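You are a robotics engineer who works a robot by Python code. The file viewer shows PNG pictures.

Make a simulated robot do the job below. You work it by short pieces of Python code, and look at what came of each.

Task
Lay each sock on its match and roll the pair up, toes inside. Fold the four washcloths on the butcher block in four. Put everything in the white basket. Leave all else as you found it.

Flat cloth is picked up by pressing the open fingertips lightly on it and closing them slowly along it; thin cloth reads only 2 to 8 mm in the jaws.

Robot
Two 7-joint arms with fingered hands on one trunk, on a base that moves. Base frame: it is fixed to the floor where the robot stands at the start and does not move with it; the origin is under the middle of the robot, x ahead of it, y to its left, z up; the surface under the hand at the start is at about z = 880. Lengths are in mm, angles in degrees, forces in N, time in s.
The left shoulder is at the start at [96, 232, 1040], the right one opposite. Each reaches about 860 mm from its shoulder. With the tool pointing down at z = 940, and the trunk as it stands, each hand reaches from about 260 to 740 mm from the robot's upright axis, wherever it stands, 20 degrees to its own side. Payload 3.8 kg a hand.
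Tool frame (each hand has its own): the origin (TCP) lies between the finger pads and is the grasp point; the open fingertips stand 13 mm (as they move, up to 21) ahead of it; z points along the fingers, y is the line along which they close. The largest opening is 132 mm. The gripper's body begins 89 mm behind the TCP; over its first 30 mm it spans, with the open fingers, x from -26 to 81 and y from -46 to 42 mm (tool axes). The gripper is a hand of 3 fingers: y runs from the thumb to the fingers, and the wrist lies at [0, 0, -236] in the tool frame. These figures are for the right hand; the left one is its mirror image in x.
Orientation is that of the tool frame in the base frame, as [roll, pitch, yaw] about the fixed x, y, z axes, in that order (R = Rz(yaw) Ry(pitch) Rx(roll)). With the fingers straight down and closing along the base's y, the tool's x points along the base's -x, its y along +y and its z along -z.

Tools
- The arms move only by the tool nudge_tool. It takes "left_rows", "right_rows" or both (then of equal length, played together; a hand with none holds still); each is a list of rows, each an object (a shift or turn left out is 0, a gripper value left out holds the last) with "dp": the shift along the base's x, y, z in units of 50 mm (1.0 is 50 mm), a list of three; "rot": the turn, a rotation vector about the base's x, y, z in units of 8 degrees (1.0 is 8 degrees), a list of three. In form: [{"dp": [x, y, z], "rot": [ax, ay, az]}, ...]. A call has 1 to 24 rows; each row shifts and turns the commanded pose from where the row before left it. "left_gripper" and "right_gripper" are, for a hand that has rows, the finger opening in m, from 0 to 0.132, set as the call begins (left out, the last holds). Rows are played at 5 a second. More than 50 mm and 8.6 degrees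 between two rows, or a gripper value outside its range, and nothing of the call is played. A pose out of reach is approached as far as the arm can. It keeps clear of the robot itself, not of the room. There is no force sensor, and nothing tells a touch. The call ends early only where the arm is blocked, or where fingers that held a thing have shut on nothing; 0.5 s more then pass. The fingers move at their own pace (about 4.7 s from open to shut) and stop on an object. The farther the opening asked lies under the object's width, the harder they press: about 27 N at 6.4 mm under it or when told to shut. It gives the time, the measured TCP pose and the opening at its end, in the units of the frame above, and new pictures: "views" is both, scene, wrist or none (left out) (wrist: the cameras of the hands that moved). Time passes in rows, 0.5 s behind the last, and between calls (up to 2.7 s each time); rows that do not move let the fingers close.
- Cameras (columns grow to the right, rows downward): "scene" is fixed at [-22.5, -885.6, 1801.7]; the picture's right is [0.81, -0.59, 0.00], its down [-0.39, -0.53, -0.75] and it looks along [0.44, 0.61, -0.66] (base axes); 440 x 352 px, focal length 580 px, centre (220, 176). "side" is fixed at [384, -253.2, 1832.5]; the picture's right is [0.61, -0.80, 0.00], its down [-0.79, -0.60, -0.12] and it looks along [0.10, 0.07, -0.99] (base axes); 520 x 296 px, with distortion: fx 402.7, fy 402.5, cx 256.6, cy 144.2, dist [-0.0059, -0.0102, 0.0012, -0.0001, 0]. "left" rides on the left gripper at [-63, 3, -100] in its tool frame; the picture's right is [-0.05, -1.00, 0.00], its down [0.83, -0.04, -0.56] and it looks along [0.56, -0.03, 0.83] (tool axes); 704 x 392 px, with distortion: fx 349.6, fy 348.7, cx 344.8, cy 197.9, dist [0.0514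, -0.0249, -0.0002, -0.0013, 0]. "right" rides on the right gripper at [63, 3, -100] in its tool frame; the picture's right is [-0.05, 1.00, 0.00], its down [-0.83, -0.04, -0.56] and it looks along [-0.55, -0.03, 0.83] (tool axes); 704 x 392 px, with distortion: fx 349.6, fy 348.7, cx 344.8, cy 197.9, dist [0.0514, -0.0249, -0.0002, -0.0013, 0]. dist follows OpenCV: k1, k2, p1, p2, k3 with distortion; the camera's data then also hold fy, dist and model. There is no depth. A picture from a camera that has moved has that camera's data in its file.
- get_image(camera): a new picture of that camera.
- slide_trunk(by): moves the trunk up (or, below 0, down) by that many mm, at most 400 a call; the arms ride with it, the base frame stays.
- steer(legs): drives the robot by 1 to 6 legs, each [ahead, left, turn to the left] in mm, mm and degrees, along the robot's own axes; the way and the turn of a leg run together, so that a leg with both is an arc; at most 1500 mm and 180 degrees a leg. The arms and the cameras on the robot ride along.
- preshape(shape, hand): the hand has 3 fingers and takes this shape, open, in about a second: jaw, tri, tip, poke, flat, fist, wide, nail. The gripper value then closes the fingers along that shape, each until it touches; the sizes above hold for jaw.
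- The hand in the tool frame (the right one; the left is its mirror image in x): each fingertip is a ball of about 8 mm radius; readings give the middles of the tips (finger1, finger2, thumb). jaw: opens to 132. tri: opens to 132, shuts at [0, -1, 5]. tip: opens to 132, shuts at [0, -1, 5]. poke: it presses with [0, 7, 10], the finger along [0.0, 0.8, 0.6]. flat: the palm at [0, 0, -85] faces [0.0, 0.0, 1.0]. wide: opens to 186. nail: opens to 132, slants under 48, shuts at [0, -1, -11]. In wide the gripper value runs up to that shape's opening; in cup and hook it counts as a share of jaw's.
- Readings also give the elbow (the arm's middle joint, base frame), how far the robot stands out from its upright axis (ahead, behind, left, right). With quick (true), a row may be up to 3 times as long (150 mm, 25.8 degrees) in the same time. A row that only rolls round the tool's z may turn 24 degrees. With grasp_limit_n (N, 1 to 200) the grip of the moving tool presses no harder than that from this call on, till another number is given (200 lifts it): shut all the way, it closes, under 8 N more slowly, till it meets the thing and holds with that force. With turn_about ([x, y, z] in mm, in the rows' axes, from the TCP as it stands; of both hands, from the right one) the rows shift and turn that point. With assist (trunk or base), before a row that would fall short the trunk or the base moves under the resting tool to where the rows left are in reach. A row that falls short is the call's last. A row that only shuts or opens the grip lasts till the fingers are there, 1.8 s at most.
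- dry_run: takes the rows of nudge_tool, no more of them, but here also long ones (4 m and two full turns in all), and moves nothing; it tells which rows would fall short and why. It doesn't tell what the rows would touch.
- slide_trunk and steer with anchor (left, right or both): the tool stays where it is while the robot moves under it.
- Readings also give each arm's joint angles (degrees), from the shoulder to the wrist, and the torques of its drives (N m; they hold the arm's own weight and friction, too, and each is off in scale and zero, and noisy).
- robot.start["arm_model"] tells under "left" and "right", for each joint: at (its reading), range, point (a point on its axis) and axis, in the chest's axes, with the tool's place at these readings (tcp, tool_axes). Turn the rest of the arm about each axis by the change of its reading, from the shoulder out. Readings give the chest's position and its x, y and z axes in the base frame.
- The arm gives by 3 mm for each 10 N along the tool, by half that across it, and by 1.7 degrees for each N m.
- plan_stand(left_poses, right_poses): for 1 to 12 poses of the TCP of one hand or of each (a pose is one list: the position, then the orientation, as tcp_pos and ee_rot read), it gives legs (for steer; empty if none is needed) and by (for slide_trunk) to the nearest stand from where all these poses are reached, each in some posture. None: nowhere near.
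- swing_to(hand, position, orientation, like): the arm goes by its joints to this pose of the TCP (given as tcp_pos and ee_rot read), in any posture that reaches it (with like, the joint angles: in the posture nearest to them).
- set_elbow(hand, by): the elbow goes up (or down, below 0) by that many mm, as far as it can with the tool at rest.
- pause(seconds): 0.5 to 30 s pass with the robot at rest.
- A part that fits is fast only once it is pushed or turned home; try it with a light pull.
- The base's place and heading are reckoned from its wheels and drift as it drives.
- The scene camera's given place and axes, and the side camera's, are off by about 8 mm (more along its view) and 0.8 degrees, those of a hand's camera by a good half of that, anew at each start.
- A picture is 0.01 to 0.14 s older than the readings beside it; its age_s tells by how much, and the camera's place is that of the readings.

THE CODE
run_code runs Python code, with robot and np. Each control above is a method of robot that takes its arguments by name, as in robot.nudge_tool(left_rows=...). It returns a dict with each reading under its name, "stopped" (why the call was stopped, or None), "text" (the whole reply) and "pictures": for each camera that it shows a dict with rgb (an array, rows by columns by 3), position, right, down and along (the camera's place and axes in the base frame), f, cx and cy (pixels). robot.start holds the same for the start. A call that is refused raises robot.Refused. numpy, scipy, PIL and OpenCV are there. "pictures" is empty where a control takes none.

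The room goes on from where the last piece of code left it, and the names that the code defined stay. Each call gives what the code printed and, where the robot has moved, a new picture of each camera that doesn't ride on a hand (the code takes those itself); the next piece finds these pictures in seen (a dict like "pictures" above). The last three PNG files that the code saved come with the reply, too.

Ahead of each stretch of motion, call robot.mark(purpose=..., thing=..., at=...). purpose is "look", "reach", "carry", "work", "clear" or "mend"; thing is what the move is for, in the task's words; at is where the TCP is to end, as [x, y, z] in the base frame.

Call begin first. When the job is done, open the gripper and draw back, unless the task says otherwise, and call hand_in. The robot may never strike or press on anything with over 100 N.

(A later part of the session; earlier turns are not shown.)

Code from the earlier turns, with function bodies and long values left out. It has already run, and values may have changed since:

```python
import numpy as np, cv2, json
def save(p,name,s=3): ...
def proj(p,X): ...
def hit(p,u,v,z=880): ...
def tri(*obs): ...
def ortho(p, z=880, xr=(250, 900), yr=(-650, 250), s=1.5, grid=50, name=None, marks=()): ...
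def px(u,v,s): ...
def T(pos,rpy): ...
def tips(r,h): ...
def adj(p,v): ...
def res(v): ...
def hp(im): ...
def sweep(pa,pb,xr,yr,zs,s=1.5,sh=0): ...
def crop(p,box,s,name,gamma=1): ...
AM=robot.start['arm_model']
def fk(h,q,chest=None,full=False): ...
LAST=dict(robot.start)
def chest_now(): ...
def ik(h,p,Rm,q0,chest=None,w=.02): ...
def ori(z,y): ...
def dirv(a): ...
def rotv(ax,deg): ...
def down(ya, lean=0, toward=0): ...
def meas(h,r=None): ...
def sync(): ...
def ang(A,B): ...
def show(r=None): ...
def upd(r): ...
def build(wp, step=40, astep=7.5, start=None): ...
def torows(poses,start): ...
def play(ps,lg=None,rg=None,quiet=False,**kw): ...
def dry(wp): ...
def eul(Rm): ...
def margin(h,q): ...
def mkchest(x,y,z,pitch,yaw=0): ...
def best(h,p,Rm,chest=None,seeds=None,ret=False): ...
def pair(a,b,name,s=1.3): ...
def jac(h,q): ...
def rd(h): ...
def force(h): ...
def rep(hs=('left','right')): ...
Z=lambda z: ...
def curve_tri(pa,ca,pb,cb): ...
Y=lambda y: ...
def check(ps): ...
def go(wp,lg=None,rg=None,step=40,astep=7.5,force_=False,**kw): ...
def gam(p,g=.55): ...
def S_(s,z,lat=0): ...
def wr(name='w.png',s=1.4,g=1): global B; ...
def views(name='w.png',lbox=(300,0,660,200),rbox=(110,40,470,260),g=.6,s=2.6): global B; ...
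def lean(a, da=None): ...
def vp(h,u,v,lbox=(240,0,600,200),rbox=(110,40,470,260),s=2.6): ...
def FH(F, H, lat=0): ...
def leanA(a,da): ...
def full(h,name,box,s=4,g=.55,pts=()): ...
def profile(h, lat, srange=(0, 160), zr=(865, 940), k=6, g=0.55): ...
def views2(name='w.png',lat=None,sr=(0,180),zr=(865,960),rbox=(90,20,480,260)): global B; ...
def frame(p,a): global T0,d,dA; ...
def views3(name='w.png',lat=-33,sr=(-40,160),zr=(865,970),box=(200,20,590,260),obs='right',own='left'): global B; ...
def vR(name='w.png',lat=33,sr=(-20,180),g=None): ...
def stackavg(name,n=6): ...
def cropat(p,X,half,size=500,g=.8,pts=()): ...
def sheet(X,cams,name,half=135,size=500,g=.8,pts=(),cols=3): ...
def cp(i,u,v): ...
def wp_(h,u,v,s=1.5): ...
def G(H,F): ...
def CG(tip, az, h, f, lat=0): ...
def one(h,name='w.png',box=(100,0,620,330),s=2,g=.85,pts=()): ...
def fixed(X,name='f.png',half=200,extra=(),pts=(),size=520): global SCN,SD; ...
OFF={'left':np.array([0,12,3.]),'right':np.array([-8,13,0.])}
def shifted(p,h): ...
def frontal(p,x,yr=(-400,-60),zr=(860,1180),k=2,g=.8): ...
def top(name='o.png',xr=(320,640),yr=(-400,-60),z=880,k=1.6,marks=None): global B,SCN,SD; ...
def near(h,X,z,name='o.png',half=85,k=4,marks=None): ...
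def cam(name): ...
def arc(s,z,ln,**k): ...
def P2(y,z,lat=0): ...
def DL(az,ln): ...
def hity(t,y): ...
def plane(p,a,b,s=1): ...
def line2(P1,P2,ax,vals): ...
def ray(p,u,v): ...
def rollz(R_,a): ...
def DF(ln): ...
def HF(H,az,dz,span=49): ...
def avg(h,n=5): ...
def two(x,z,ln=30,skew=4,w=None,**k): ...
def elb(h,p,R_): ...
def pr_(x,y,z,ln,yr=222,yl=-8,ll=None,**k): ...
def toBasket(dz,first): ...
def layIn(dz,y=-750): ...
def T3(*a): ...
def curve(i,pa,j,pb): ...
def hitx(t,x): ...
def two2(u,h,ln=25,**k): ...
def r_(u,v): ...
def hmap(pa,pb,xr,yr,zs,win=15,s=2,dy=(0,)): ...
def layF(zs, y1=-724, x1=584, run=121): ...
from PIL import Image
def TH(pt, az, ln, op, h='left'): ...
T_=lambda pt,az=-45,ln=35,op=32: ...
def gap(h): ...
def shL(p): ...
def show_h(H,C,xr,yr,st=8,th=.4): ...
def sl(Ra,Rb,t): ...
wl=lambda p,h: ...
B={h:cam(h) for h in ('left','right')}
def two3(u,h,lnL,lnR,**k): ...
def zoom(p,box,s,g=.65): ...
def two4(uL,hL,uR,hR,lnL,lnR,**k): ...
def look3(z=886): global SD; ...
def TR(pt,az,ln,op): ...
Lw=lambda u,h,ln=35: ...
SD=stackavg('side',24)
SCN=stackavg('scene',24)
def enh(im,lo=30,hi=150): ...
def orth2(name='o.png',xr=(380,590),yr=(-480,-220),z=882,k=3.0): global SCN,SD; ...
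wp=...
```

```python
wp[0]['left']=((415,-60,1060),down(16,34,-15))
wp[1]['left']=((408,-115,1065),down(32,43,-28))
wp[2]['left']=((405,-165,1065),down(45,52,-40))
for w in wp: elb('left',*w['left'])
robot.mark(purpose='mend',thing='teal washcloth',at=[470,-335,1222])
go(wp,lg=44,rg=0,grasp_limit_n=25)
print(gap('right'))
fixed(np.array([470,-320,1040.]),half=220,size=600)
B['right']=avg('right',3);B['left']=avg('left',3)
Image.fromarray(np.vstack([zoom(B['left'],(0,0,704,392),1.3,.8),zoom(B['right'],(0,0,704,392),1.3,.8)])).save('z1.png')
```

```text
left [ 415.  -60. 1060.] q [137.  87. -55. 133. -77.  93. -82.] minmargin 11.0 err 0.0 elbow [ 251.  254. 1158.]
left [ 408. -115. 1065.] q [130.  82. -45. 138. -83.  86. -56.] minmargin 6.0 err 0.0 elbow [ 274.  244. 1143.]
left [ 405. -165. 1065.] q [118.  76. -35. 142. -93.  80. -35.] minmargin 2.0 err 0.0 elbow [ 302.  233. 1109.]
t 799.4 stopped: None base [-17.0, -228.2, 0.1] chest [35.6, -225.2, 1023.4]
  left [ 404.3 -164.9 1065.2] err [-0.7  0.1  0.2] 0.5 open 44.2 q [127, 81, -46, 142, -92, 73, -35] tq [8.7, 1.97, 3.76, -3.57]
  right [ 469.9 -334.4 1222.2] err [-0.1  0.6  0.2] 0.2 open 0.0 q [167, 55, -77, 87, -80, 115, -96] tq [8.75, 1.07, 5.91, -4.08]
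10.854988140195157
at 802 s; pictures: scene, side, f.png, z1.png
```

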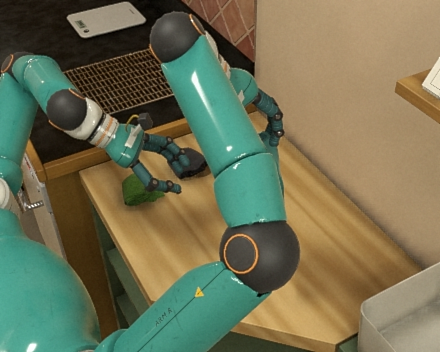

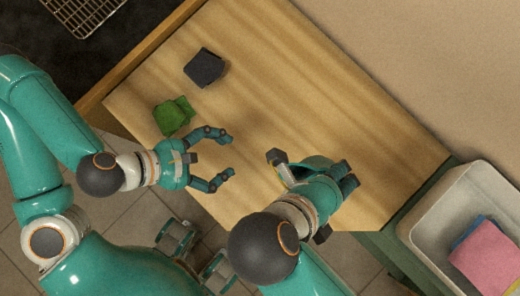

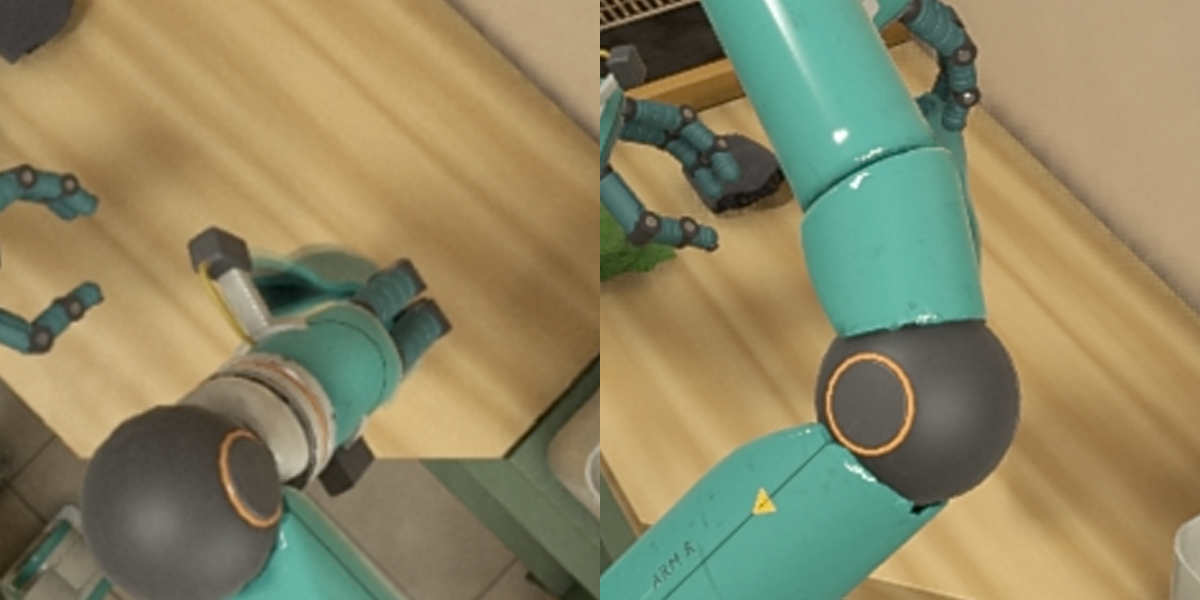

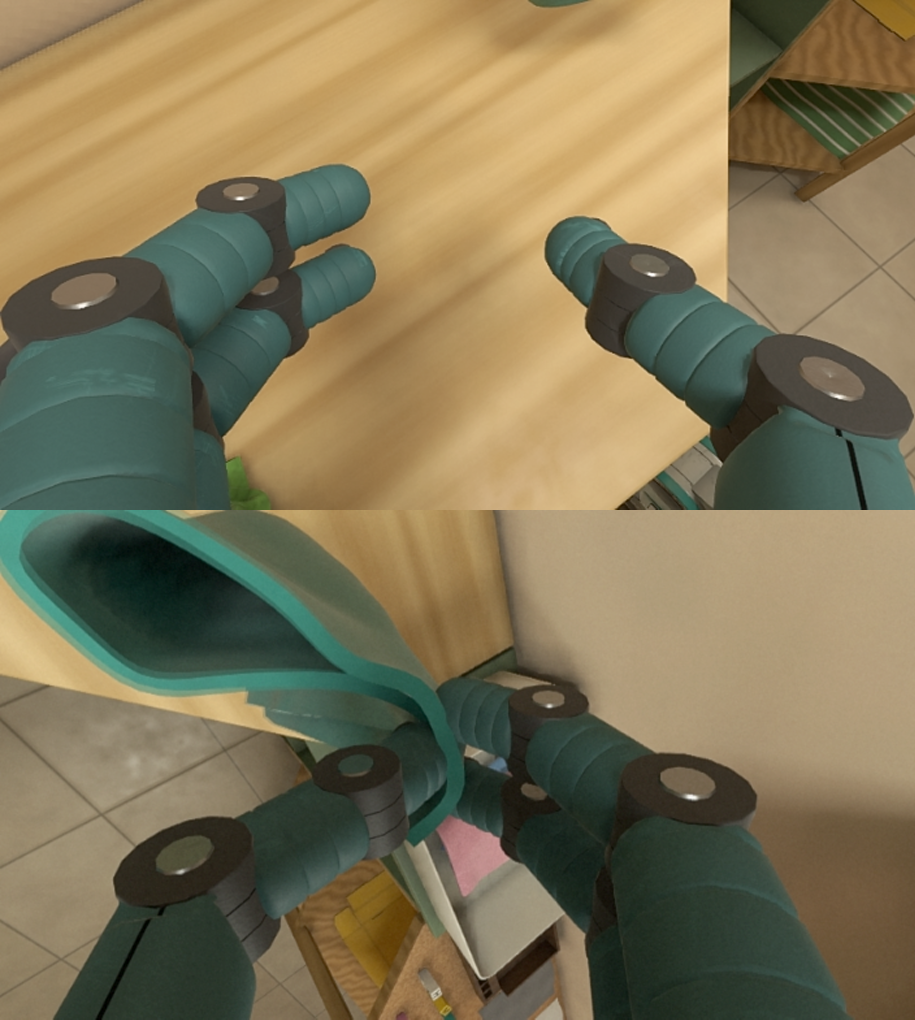

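```python
P=((428,-228,1078),down(42,66,-50))
elb('left',*P)
robot.mark(purpose='reach',thing='teal washcloth',at=[428,-228,1078])
go([{'left':P,'n':3}])
B['left']=avg('left',4);B['right']=avg('right',4)
Image.fromarray(zoom(B['left'],(0,0,704,392),1.8,.7)).save('z1.png')
Image.fromarray(zoom(B['right'],(0,0,420,280),2.6,.7)).save('z2.png')
```

```text
left [ 428. -228. 1078.] q [ 107.   66.  -32.  141. -112.   71.  -33.] minmargin 3.0 err 0.0 elbow [ 340.  205. 1051.]
t 803.1 stopped: None base [-17.0, -228.2, 0.1] chest [35.3, -225.2, 1022.6]
  left [ 426.8 -227.3 1078.2] err [-1.2  0.7  0.2] 0.2 open 44.2 q [119, 76, -47, 142, -111, 59, -28] tq [10.22, 2.17, 4.48, -2.88]
  right [ 469.8 -334.3 1222. ] err [-0.2  0.7  0. ] 0.2 open 0.0 q [167, 55, -77, 87, -80, 116, -96] tq [8.91, 0.9, 6.0, -4.35]
at 803 s; pictures: scene, side, z1.png, z2.png
```

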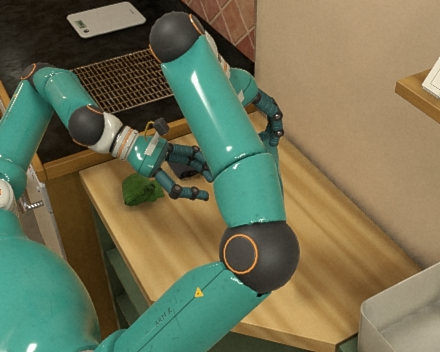

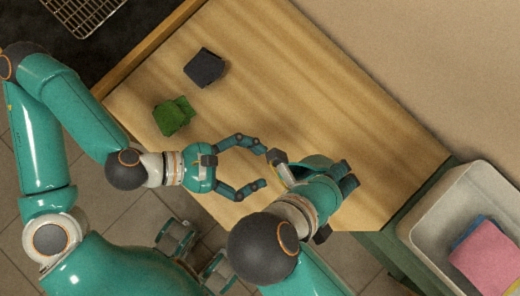

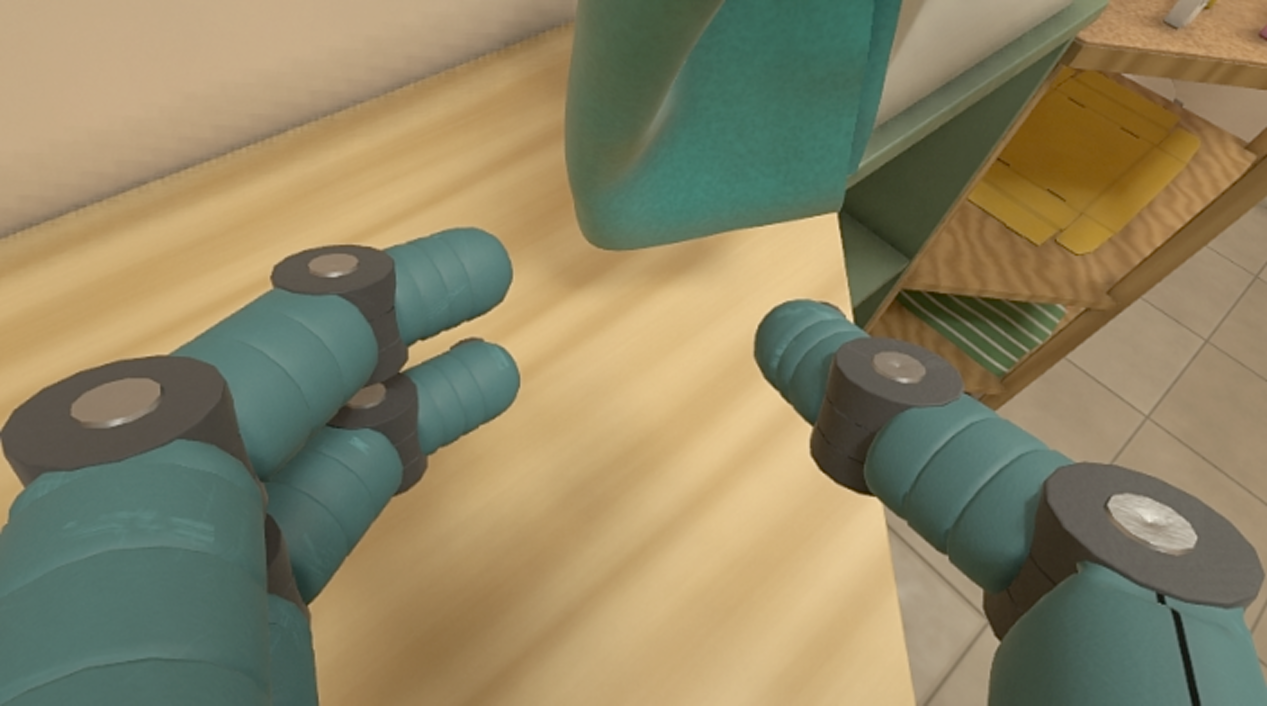

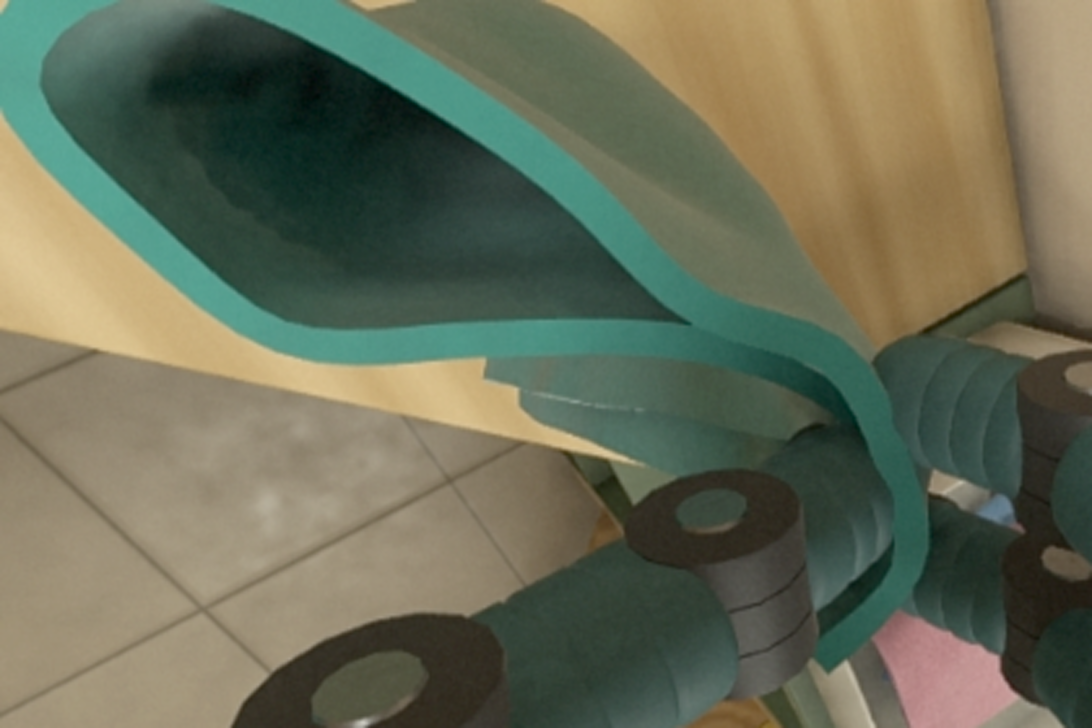

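```python
PL=shifted(B['left'],'left');PR=shifted(B['right'],'right')
Image.fromarray(zoom(B['left'],(420,0,540,140),6,.7)).save('z1.png')
for a,b in (((840/1.8,210/1.8),(485/2.6,377/2.6)),((848/1.8,178/1.8),(520/2.6,413/2.6))):
    print(tri((PL,*a),(PR,*b)))
print(meas('right')[0]-OFF['right'])
```

```text
(array([ 444.18572835, -407.76376049,  981.7309358 ]), [0.3742959423325578, 0.37429594233259517])
(array([ 447.96861757, -421.19822868,  988.51277289]), [3.12099720226247, 3.12099720226259])
[ 477.8 -347.3 1222. ]
at 803 s; pictures: z1.png
```

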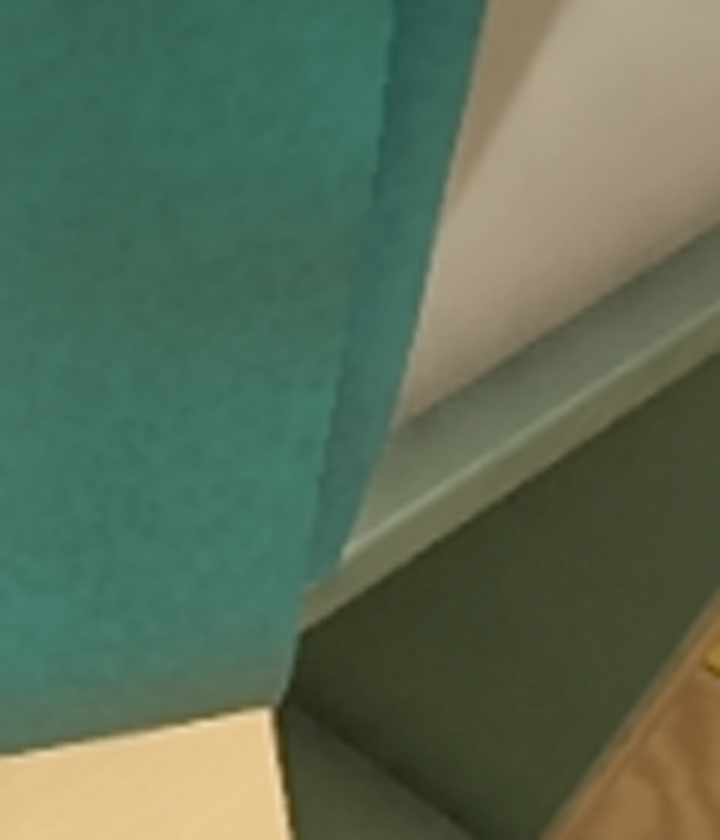

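```python
print([hit(PL,600/1.8,248/1.8,z).round() for z in (930,945,960)])
for P in (((440,-135,1070),down(32,60,-58)),((450,-130,1075),down(28,62,-64)),((430,-120,1075),down(36,60,-54))):
    elb('left',*P)
Rr=lambda ln,ya=-20:down(ya,ln,-22)
wp=[{'right':((462,-328,1215),Rr(33)),'left':((440,-150,1075),down(34,62,-57)),'n':2},
    {'right':((440,-297,1178),Rr(30)),'left':((450,-120,1075),down(28,62,-64)),'n':2},
    {'right':((437,-293,1153),Rr(28)),'n':2},{'right':((465,-307,1118),Rr(26)),'n':3},{'right':((494,-322,1091),Rr(24)),'n':2},{'right':((531,-341,1054),Rr(20)),'n':3},{'right':((566,-361,1014),Rr(15)),'n':3}]
for w in wp: elb('right',*w['right'])
print(check(build(wp)))
```

```text
[array([ 533., -352.,  930.]), array([ 524., -342.,  945.]), array([ 515., -331.,  960.])]
left [ 440. -135. 1070.] q [ 86.  82. -11. 132. -82.  62. -69.] minmargin 12.0 err 0.0 elbow [ 257.  282. 1031.]
left [ 450. -130. 1075.] q [ 83.  82. -10. 127. -74.  59. -81.] minmargin 17.0 err 0.0 elbow [ 252.  286. 1024.]
left [ 430. -120. 1075.] q [ 83.  86.  -7. 135. -82.  63. -65.] minmargin 9.0 err 0.0 elbow [ 239.  293. 1041.]
right [ 462. -328. 1215.] q [168.  54. -79.  87. -78. 115. -94.] minmargin 0.0 err 0.0 elbow [ 277. -540. 1282.]
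right [ 440. -297. 1178.] q [167.  52. -78.  93. -73. 113. -86.] minmargin 2.0 err 0.0 elbow [ 287. -529. 1277.]
right [ 437. -293. 1153.] q [164.  53. -78.  96. -72. 111. -83.] minmargin 4.0 err 0.0 elbow [ 294. -533. 1269.]
right [ 465. -307. 1118.] q [160.  55. -80.  98. -74. 107. -85.] minmargin 8.0 err 0.0 elbow [ 307. -549. 1250.]
right [ 494. -322. 1091.] q [156.  57. -82.  97. -76. 103. -88.] minmargin 12.0 err 0.0 elbow [ 316. -562. 1234.]
right [ 531. -341. 1054.] q [151.  59. -85.  93. -78.  99. -95.] minmargin 16.0 err 0.0 elbow [ 327. -573. 1212.]
right [ 566. -361. 1014.] q [ 147.   59.  -88.   87.  -77.   95. -102.] minmargin 20.0 err 0.0 elbow [ 338. -578. 1191.]
True
at 803 s; pictures: scene, side
```

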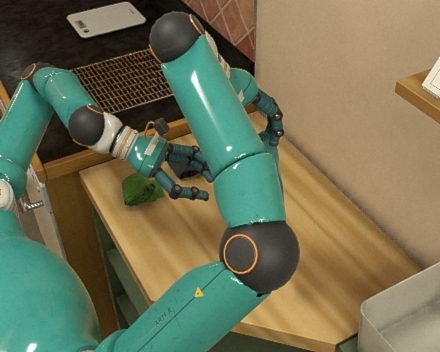

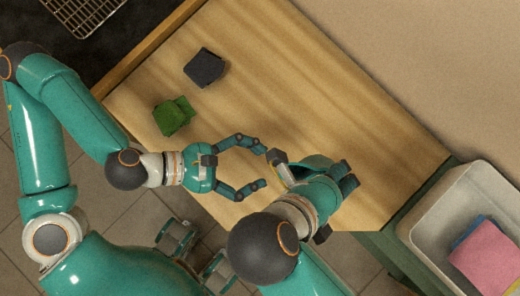

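```python
Rr=lambda ln,ya=-3:down(ya,ln,-15)
wp=[{'right':((456,-326,1212),down(-14,33,-19)),'left':((436,-150,1088),down(36,58,-55)),'n':2},
    {'right':((426,-297,1178),Rr(30)),'left':((445,-115,1092),down(32,56,-60)),'n':3},
    {'right':((422,-293,1155),Rr(28)),'n':3},{'right':((450,-306,1119),Rr(26)),'n':3},{'right':((480,-320,1091),Rr(24)),'n':2},{'right':((517,-338,1054),Rr(20)),'n':3},{'right':((552,-356,1014),Rr(15)),'n':3}]
elb('left',*wp[1]['left'])
robot.mark(purpose='work',thing='teal washcloth',at=[552,-356,1014])
go(wp)
print(gap('right'))
def look4(xr=(400,640),yr=(-460,-220),z=882):
    orth2('o.png',xr,yr,z,k=2.8)
    B['left']=avg('left',3);B['right']=avg('right',3)
    Image.fromarray(np.vstack([zoom(B['left'],(0,0,704,300),1.6,.75),zoom(B['right'],(0,0,704,392),1.6,.75)])).save('z1.png')
look4()
```

```text
left [ 445. -115. 1092.] q [ 94.  86. -17. 125. -71.  65. -76.] minmargin 19.0 err 0.0 elbow [ 247.  286. 1062.]
t 807.4 stopped: None base [-17.0, -228.2, 0.1] chest [35.4, -225.3, 1022.9]
  left [ 444.2 -114.9 1092.6] err [-0.8  0.1  0.6] 0.2 open 44.2 q [110, 97, -40, 126, -63, 54, -81] tq [8.39, 3.03, 4.41, -2.8]
  right [ 552.  -355.8 1013.2] err [ 0.   0.2 -0.8] 0.6 open 0.0 q [142, 61, -80, 92, -80, 97, -115] tq [12.16, 1.76, 8.39, -2.7]
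10.423477315732573
at 808 s; pictures: scene, side, o.png, z1.png
```

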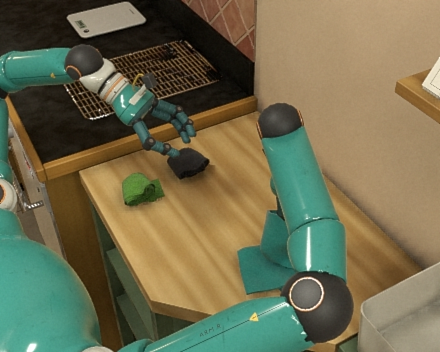

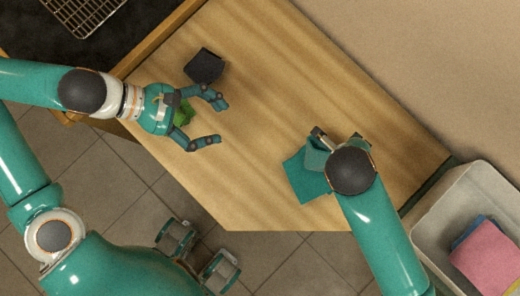

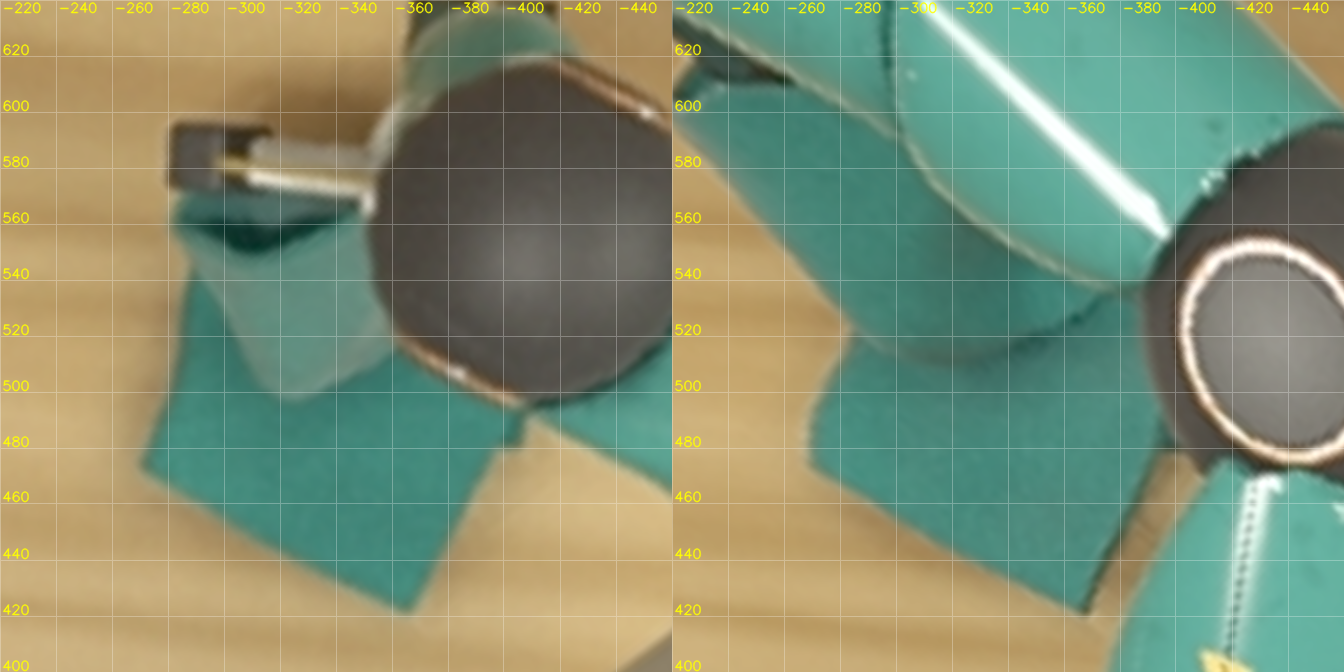

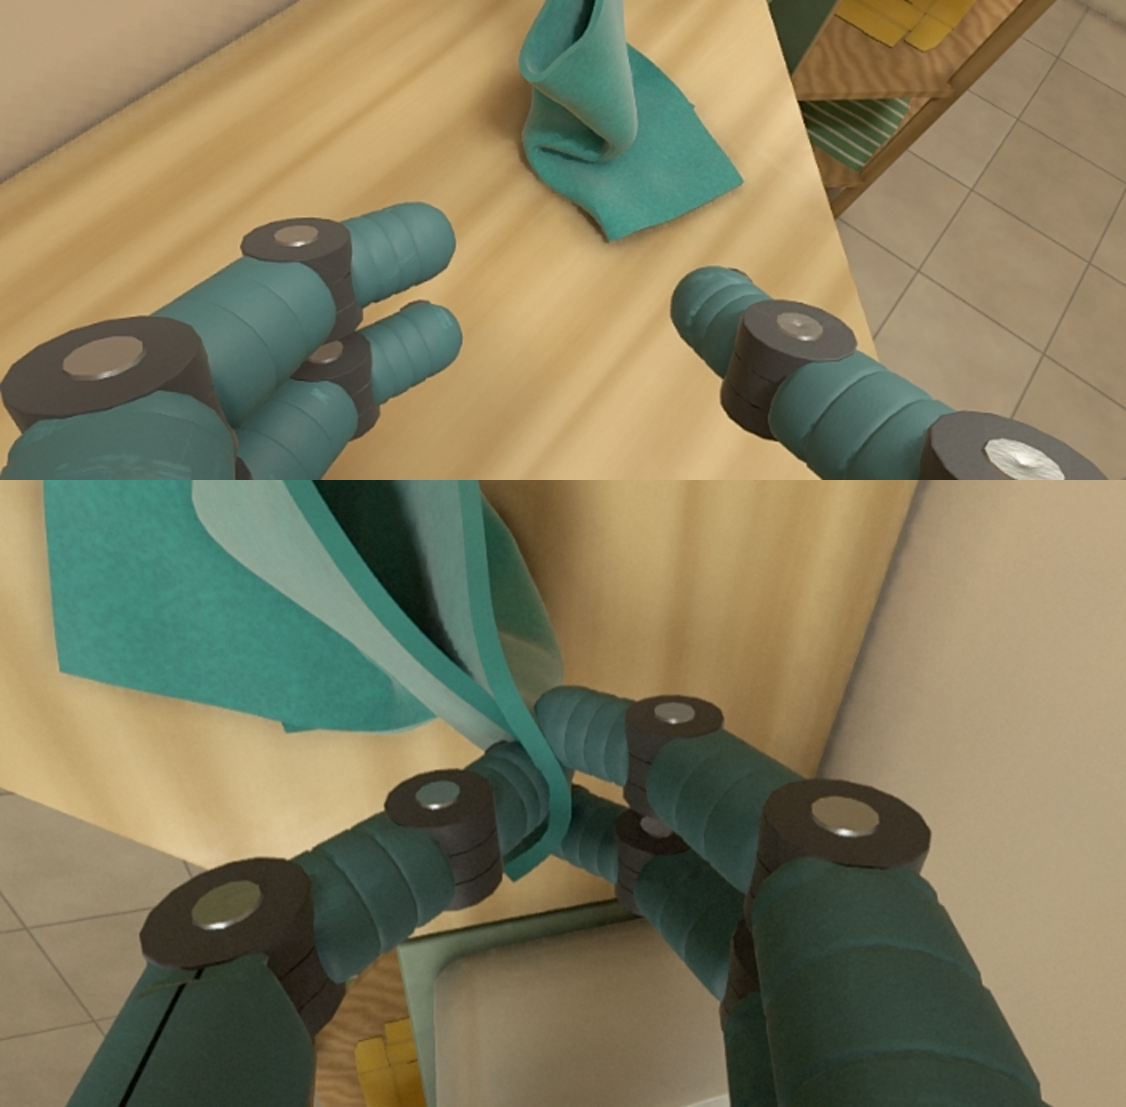

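```python
wp=[{'right':((530,-352,1080),down(-12,18,-15)),'n':3},{'right':((528,-345,1160),down(-45,26,-15)),'n':4},{'right':((535,-338,1210),down(-80,33,-15)),'n':4},
    {'right':((540,-335,1218),down(-115,36,-15)),'left':((445,-225,1070),down(45,60,-48)),'n':5}]
for w in wp: elb('right',*w['right'])
elb('left',*wp[-1]['left'])
robot.mark(purpose='mend',thing='teal washcloth',at=[540,-335,1218])
go(wp,astep=8.4)
print(gap('right'))
robot.pause(seconds=.8)
fixed(np.array([520,-320,1040.]),half=220,size=600)
B['right']=avg('right',3);B['left']=avg('left',3)
Image.fromarray(np.vstack([zoom(B['left'],(0,0,704,392),1.4,.8),zoom(B['right'],(0,0,704,392),1.4,.8)])).save('z1.png')
```

```text
right [ 530. -352. 1080.] q [ 153.   61.  -84.   90.  -75.  101. -106.] minmargin 14.0 err 0.0 elbow [ 319. -582. 1217.]
right [ 528. -345. 1160.] q [159.  57. -81.  84. -79. 106. -76.] minmargin 9.0 err 0.0 elbow [ 305. -560. 1247.]
right [ 535. -338. 1210.] q [163.  54. -79.  78. -85. 109. -44.] minmargin 6.0 err 0.0 elbow [ 299. -541. 1262.]
right [ 540. -335. 1218.] q [163.  53. -78.  79. -88. 108.  -9.] minmargin 7.0 err 0.0 elbow [ 300. -537. 1263.]
left [ 445. -225. 1070.] q [ 114.   68.  -40.  136. -106.   70.  -34.] minmargin 8.0 err 0.0 elbow [ 336.  204. 1079.]
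t 811.6 stopped: None base [-17.0, -228.2, 0.1] chest [35.5, -225.3, 1022.6]
  left [ 444.5 -225.1 1069.8] err [-0.5 -0.1 -0.2] 0.4 open 44.2 q [123, 74, -51, 136, -105, 62, -31] tq [10.46, 2.68, 4.77, -2.48]
  right [ 540.3 -334.8 1218. ] err [0.3 0.2 0. ] 0.2 open 0.0 q [165, 54, -83, 78, -85, 106, -9] tq [9.82, 0.72, 6.36, -3.92]
10.104626472955218
at 813 s; pictures: scene, side, f.png, z1.png
```

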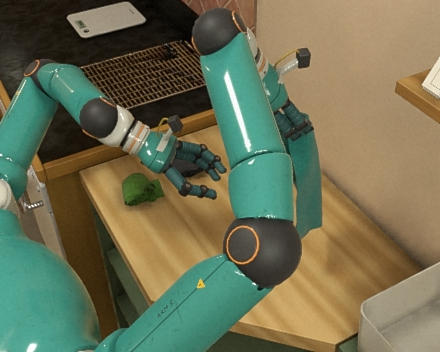

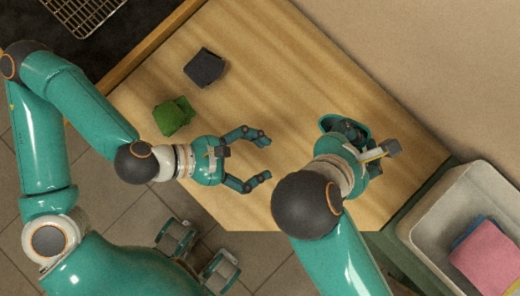

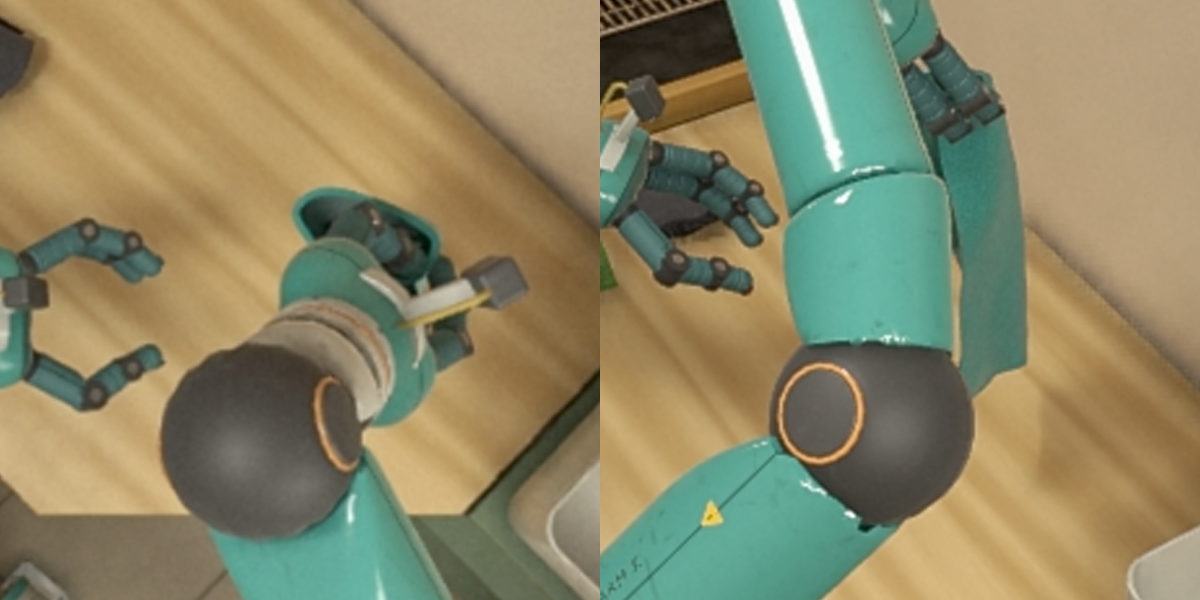

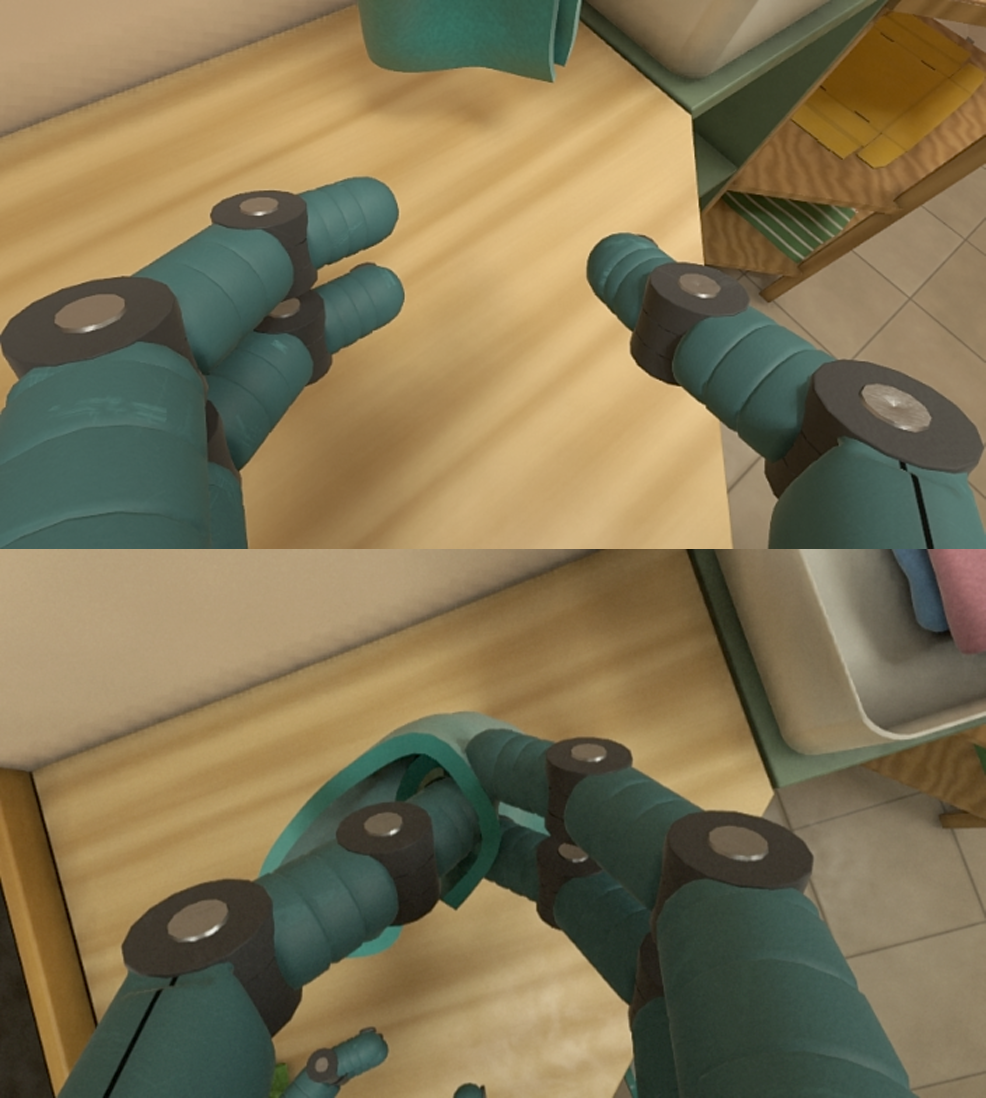

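```python
B['left']=avg('left',5);PL0=shifted(B['left'],'left')
Image.fromarray(zoom(B['left'],(240,0,440,80),6,.7)).save('z1.png')
for uv in ((553/1.4,81/1.4),(565/1.4,65/1.4),(400/1.4,70/1.4),(490/1.4,68/1.4)):
    print(np.round(uv),[hit(PL0,*uv,z).round() for z in (950,965,980,995)])
print(PL0['position'])
SCN=stackavg('scene',10)
sheet(np.array([545,-340,1000.]),[SCN],'s.png',half=100,size=600,cols=1)
```

```text
[395.  58.] [array([ 546., -411.,  950.]), array([ 537., -396.,  965.]), array([ 528., -381.,  980.]), array([ 519., -366.,  995.])]
[404.  46.] [array([ 550., -428.,  950.]), array([ 541., -412.,  965.]), array([ 532., -396.,  980.]), array([ 522., -380.,  995.])]
[286.  50.] [array([ 614., -344.,  950.]), array([ 600., -333.,  965.]), array([ 587., -323.,  980.]), array([ 573., -312.,  995.])]
[350.  49.] [array([ 580., -389.,  950.]), array([ 568., -375.,  965.]), array([ 557., -362.,  980.]), array([ 546., -348.,  995.])]
[ 414.28603127 -189.65951969 1170.85441211]
at 813 s; pictures: z1.png, s.png
```

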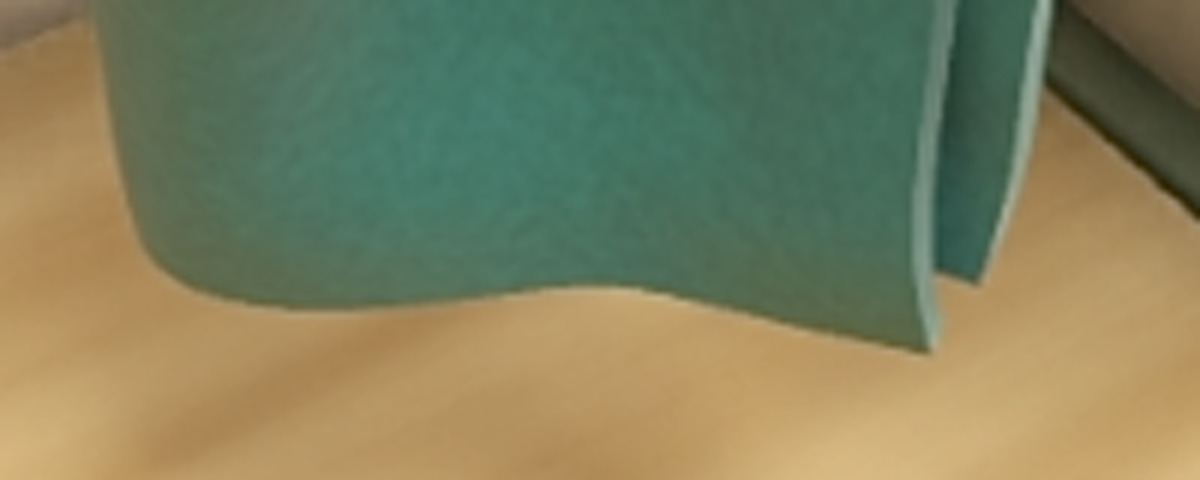

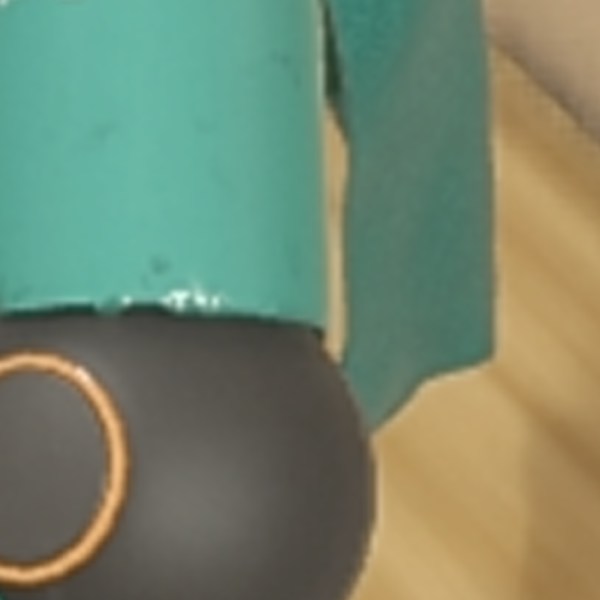

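```python
P=((540,-315,1220),down(-163,35,-15))
elb('right',*P)
go([{'right':P,'n':7}])
print(gap('right'),LAST['right_fingertips'])
robot.pause(seconds=.6)
fixed(np.array([520,-320,1040.]),half=220,size=600)
B['right']=avg('right',3);B['left']=avg('left',3)
Image.fromarray(np.vstack([zoom(B['left'],(0,0,704,392),1.4,.8),zoom(B['right'],(0,0,704,392),1.4,.8)])).save('z1.png')
```

```text
right [ 540. -315. 1220.] q [163.  50. -79.  75. -87. 109.  39.] minmargin 6.0 err 0.0 elbow [ 302. -517. 1267.]
t 814.7 stopped: None base [-17.0, -228.2, 0.1] chest [35.5, -225.3, 1022.6]
  left [ 444.4 -224.8 1070. ] err [-0.6  0.2  0. ] 0.4 open 44.2 q [123, 74, -51, 136, -105, 62, -31] tq [10.73, 2.41, 4.41, -2.74]
  right [ 539.8 -314.3 1219.5] err [-0.2  0.7 -0.5] 0.2 open 0.0 q [166, 50, -83, 75, -85, 106, 39] tq [10.79, 1.1, 5.89, -4.53]
10.10277899194014 [[11.9, 8.2, 4.9], [-11.6, 6.6, 4.8], [0.2, -2.7, 2.3]]
at 819 s; pictures: scene, side, f.png, z1.png
```

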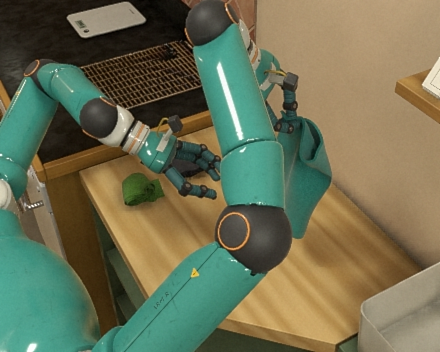

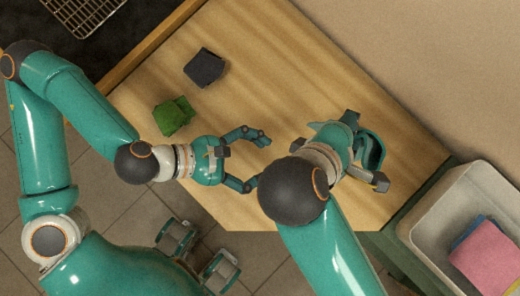

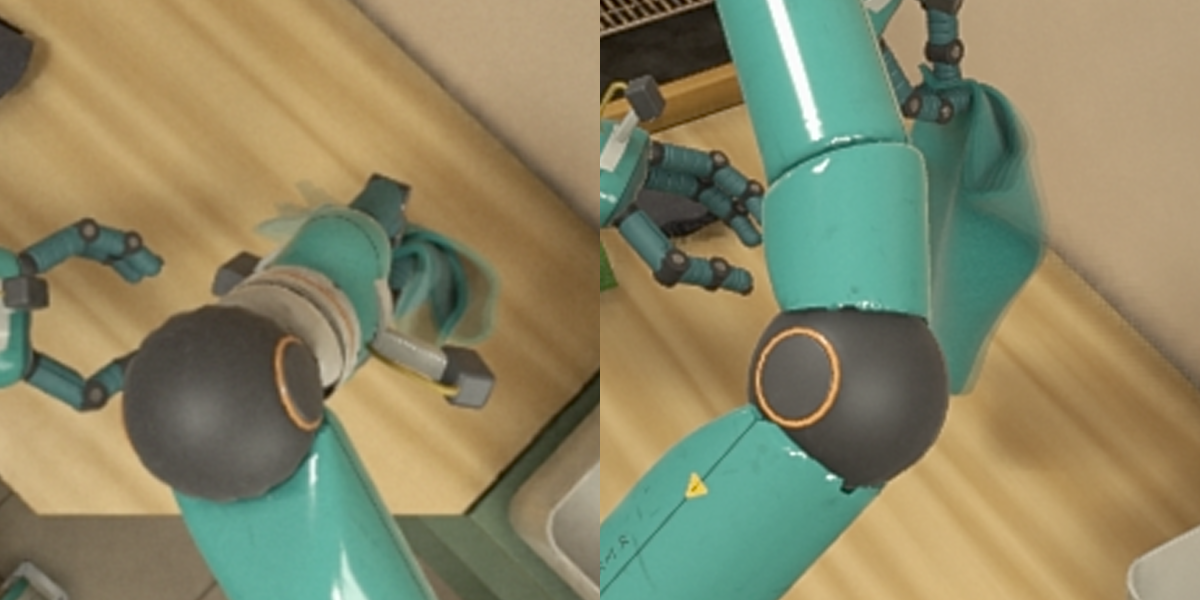

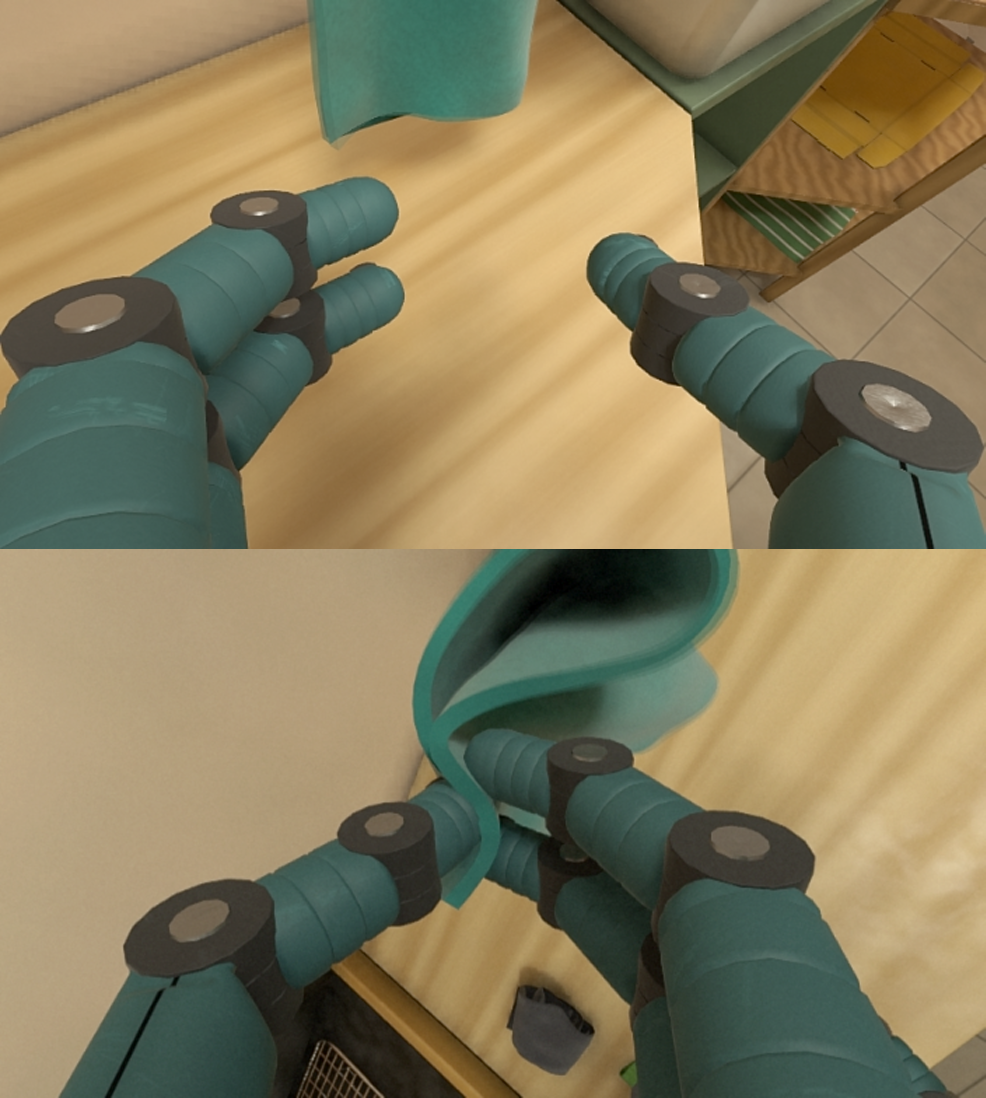

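```python
a=cam('left');SD=stackavg('side',6);B['left']=avg('left',3);b=cam('left')
print(np.abs(a['rgb'].astype(int)-b['rgb']).mean())
Image.fromarray(np.hstack([zoom(a,(180,0,420,130),3,.7),zoom(b,(180,0,420,130),3,.7)])).save('z1.png')
sheet(np.array([545,-275,985.]),[SD],'s.png',half=70,size=600,cols=1)
```

```text
2.1032209048392083
at 819 s; pictures: z1.png, s.png
```

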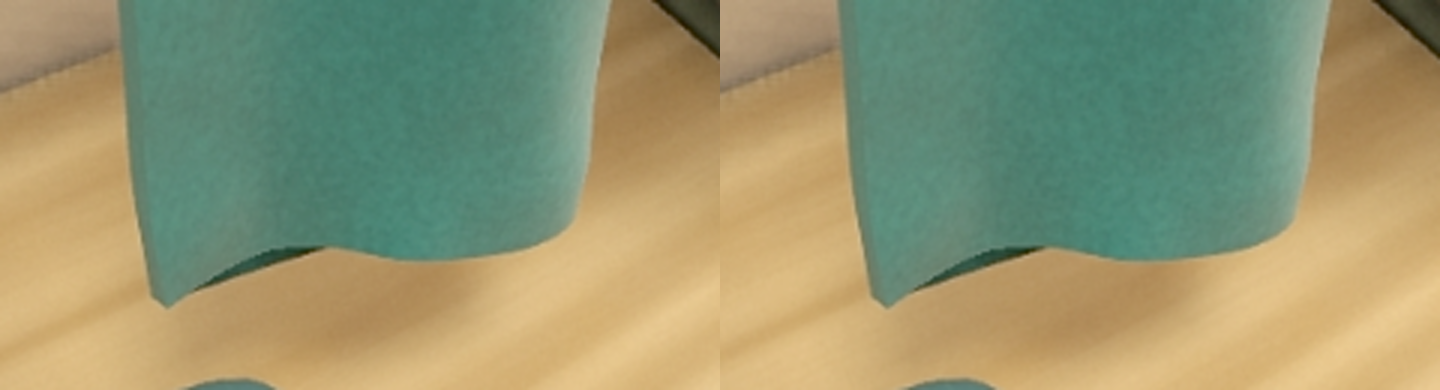

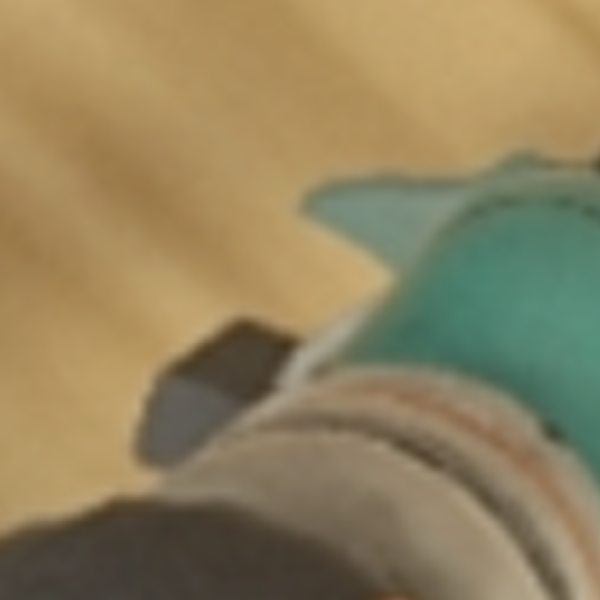

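```python
PL0=shifted(B['left'],'left')
X,e=tri(cp(0,303,208),(PL0,180+166/3,305/3));print(X,e)
print([hit(*cp(0,520,155),z).round() for z in (975,990,1020,1060)])
for uv in ((195,290),(260,270),(325,250),(430,260),(560,235)):
    print(uv,[hit(PL0,180+uv[0]/3,uv[1]/3,z).round() for z in (950,965,980,995)])
print(meas('right')[0]-OFF['right'])
```

```text
[ 562.34266853 -261.79764849  990.25782585] [1.1588101844997063, 1.1588101844995502]
[array([ 606., -296.,  975.]), array([ 602., -295.,  990.]), array([ 595., -294., 1020.]), array([ 584., -292., 1060.])]
(195, 290) [array([ 595., -285.,  950.]), array([ 583., -279.,  965.]), array([ 571., -272.,  980.]), array([ 559., -266.,  995.])]
(260, 270) [array([ 590., -303.,  950.]), array([ 578., -295.,  965.]), array([ 566., -287.,  980.]), array([ 554., -280.,  995.])]
(325, 250) [array([ 584., -321.,  950.]), array([ 573., -312.,  965.]), array([ 561., -303.,  980.]), array([ 550., -294.,  995.])]
(430, 260) [array([ 563., -340.,  950.]), array([ 553., -330.,  965.]), array([ 543., -320.,  980.]), array([ 533., -309.,  995.])]
(560, 235) [array([ 546., -374.,  950.]), array([ 537., -362.,  965.]), array([ 528., -349.,  980.]), array([ 519., -337.,  995.])]
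[ 547.8 -327.3 1219.5]
at 819 s; pictures: none, as the robot has not moved
```

```python
P=((545,-192,1052),down(18,58,-72))
elb('left',*P)
robot.mark(purpose='reach',thing='teal washcloth',at=[570,-265,1003])
go([{'left':((490,-195,1066),down(32,59,-60)),'n':2},{'left':P,'n':3}],lg=50)
B['left']=avg('left',4);PL1=shifted(B['left'],'left')
Image.fromarray(zoom(B['left'],(150,0,560,260),2.8,.7)).save('z1.png')
```

```text
left [ 545. -192. 1052.] q [ 106.   70.  -42.  104.  -70.   58. -102.] minmargin 40.0 err 0.0 elbow [ 329.  219. 1047.]
t 820.1 stopped: None base [-17.0, -228.2, 0.1] chest [35.7, -225.0, 1021.9]
  left [ 544.1 -192.3 1052. ] err [-0.9 -0.3  0. ] 0.5 open 50.3 q [109, 72, -48, 104, -67, 54, -104] tq [13.34, 4.83, 5.56, -0.71]
  right [ 539.9 -314.3 1219.7] err [-0.1  0.7 -0.3] 0.2 open 0.0 q [166, 50, -83, 75, -85, 106, 39] tq [10.4, 1.22, 6.18, -4.05]
at 820 s; pictures: scene, side, z1.png
```

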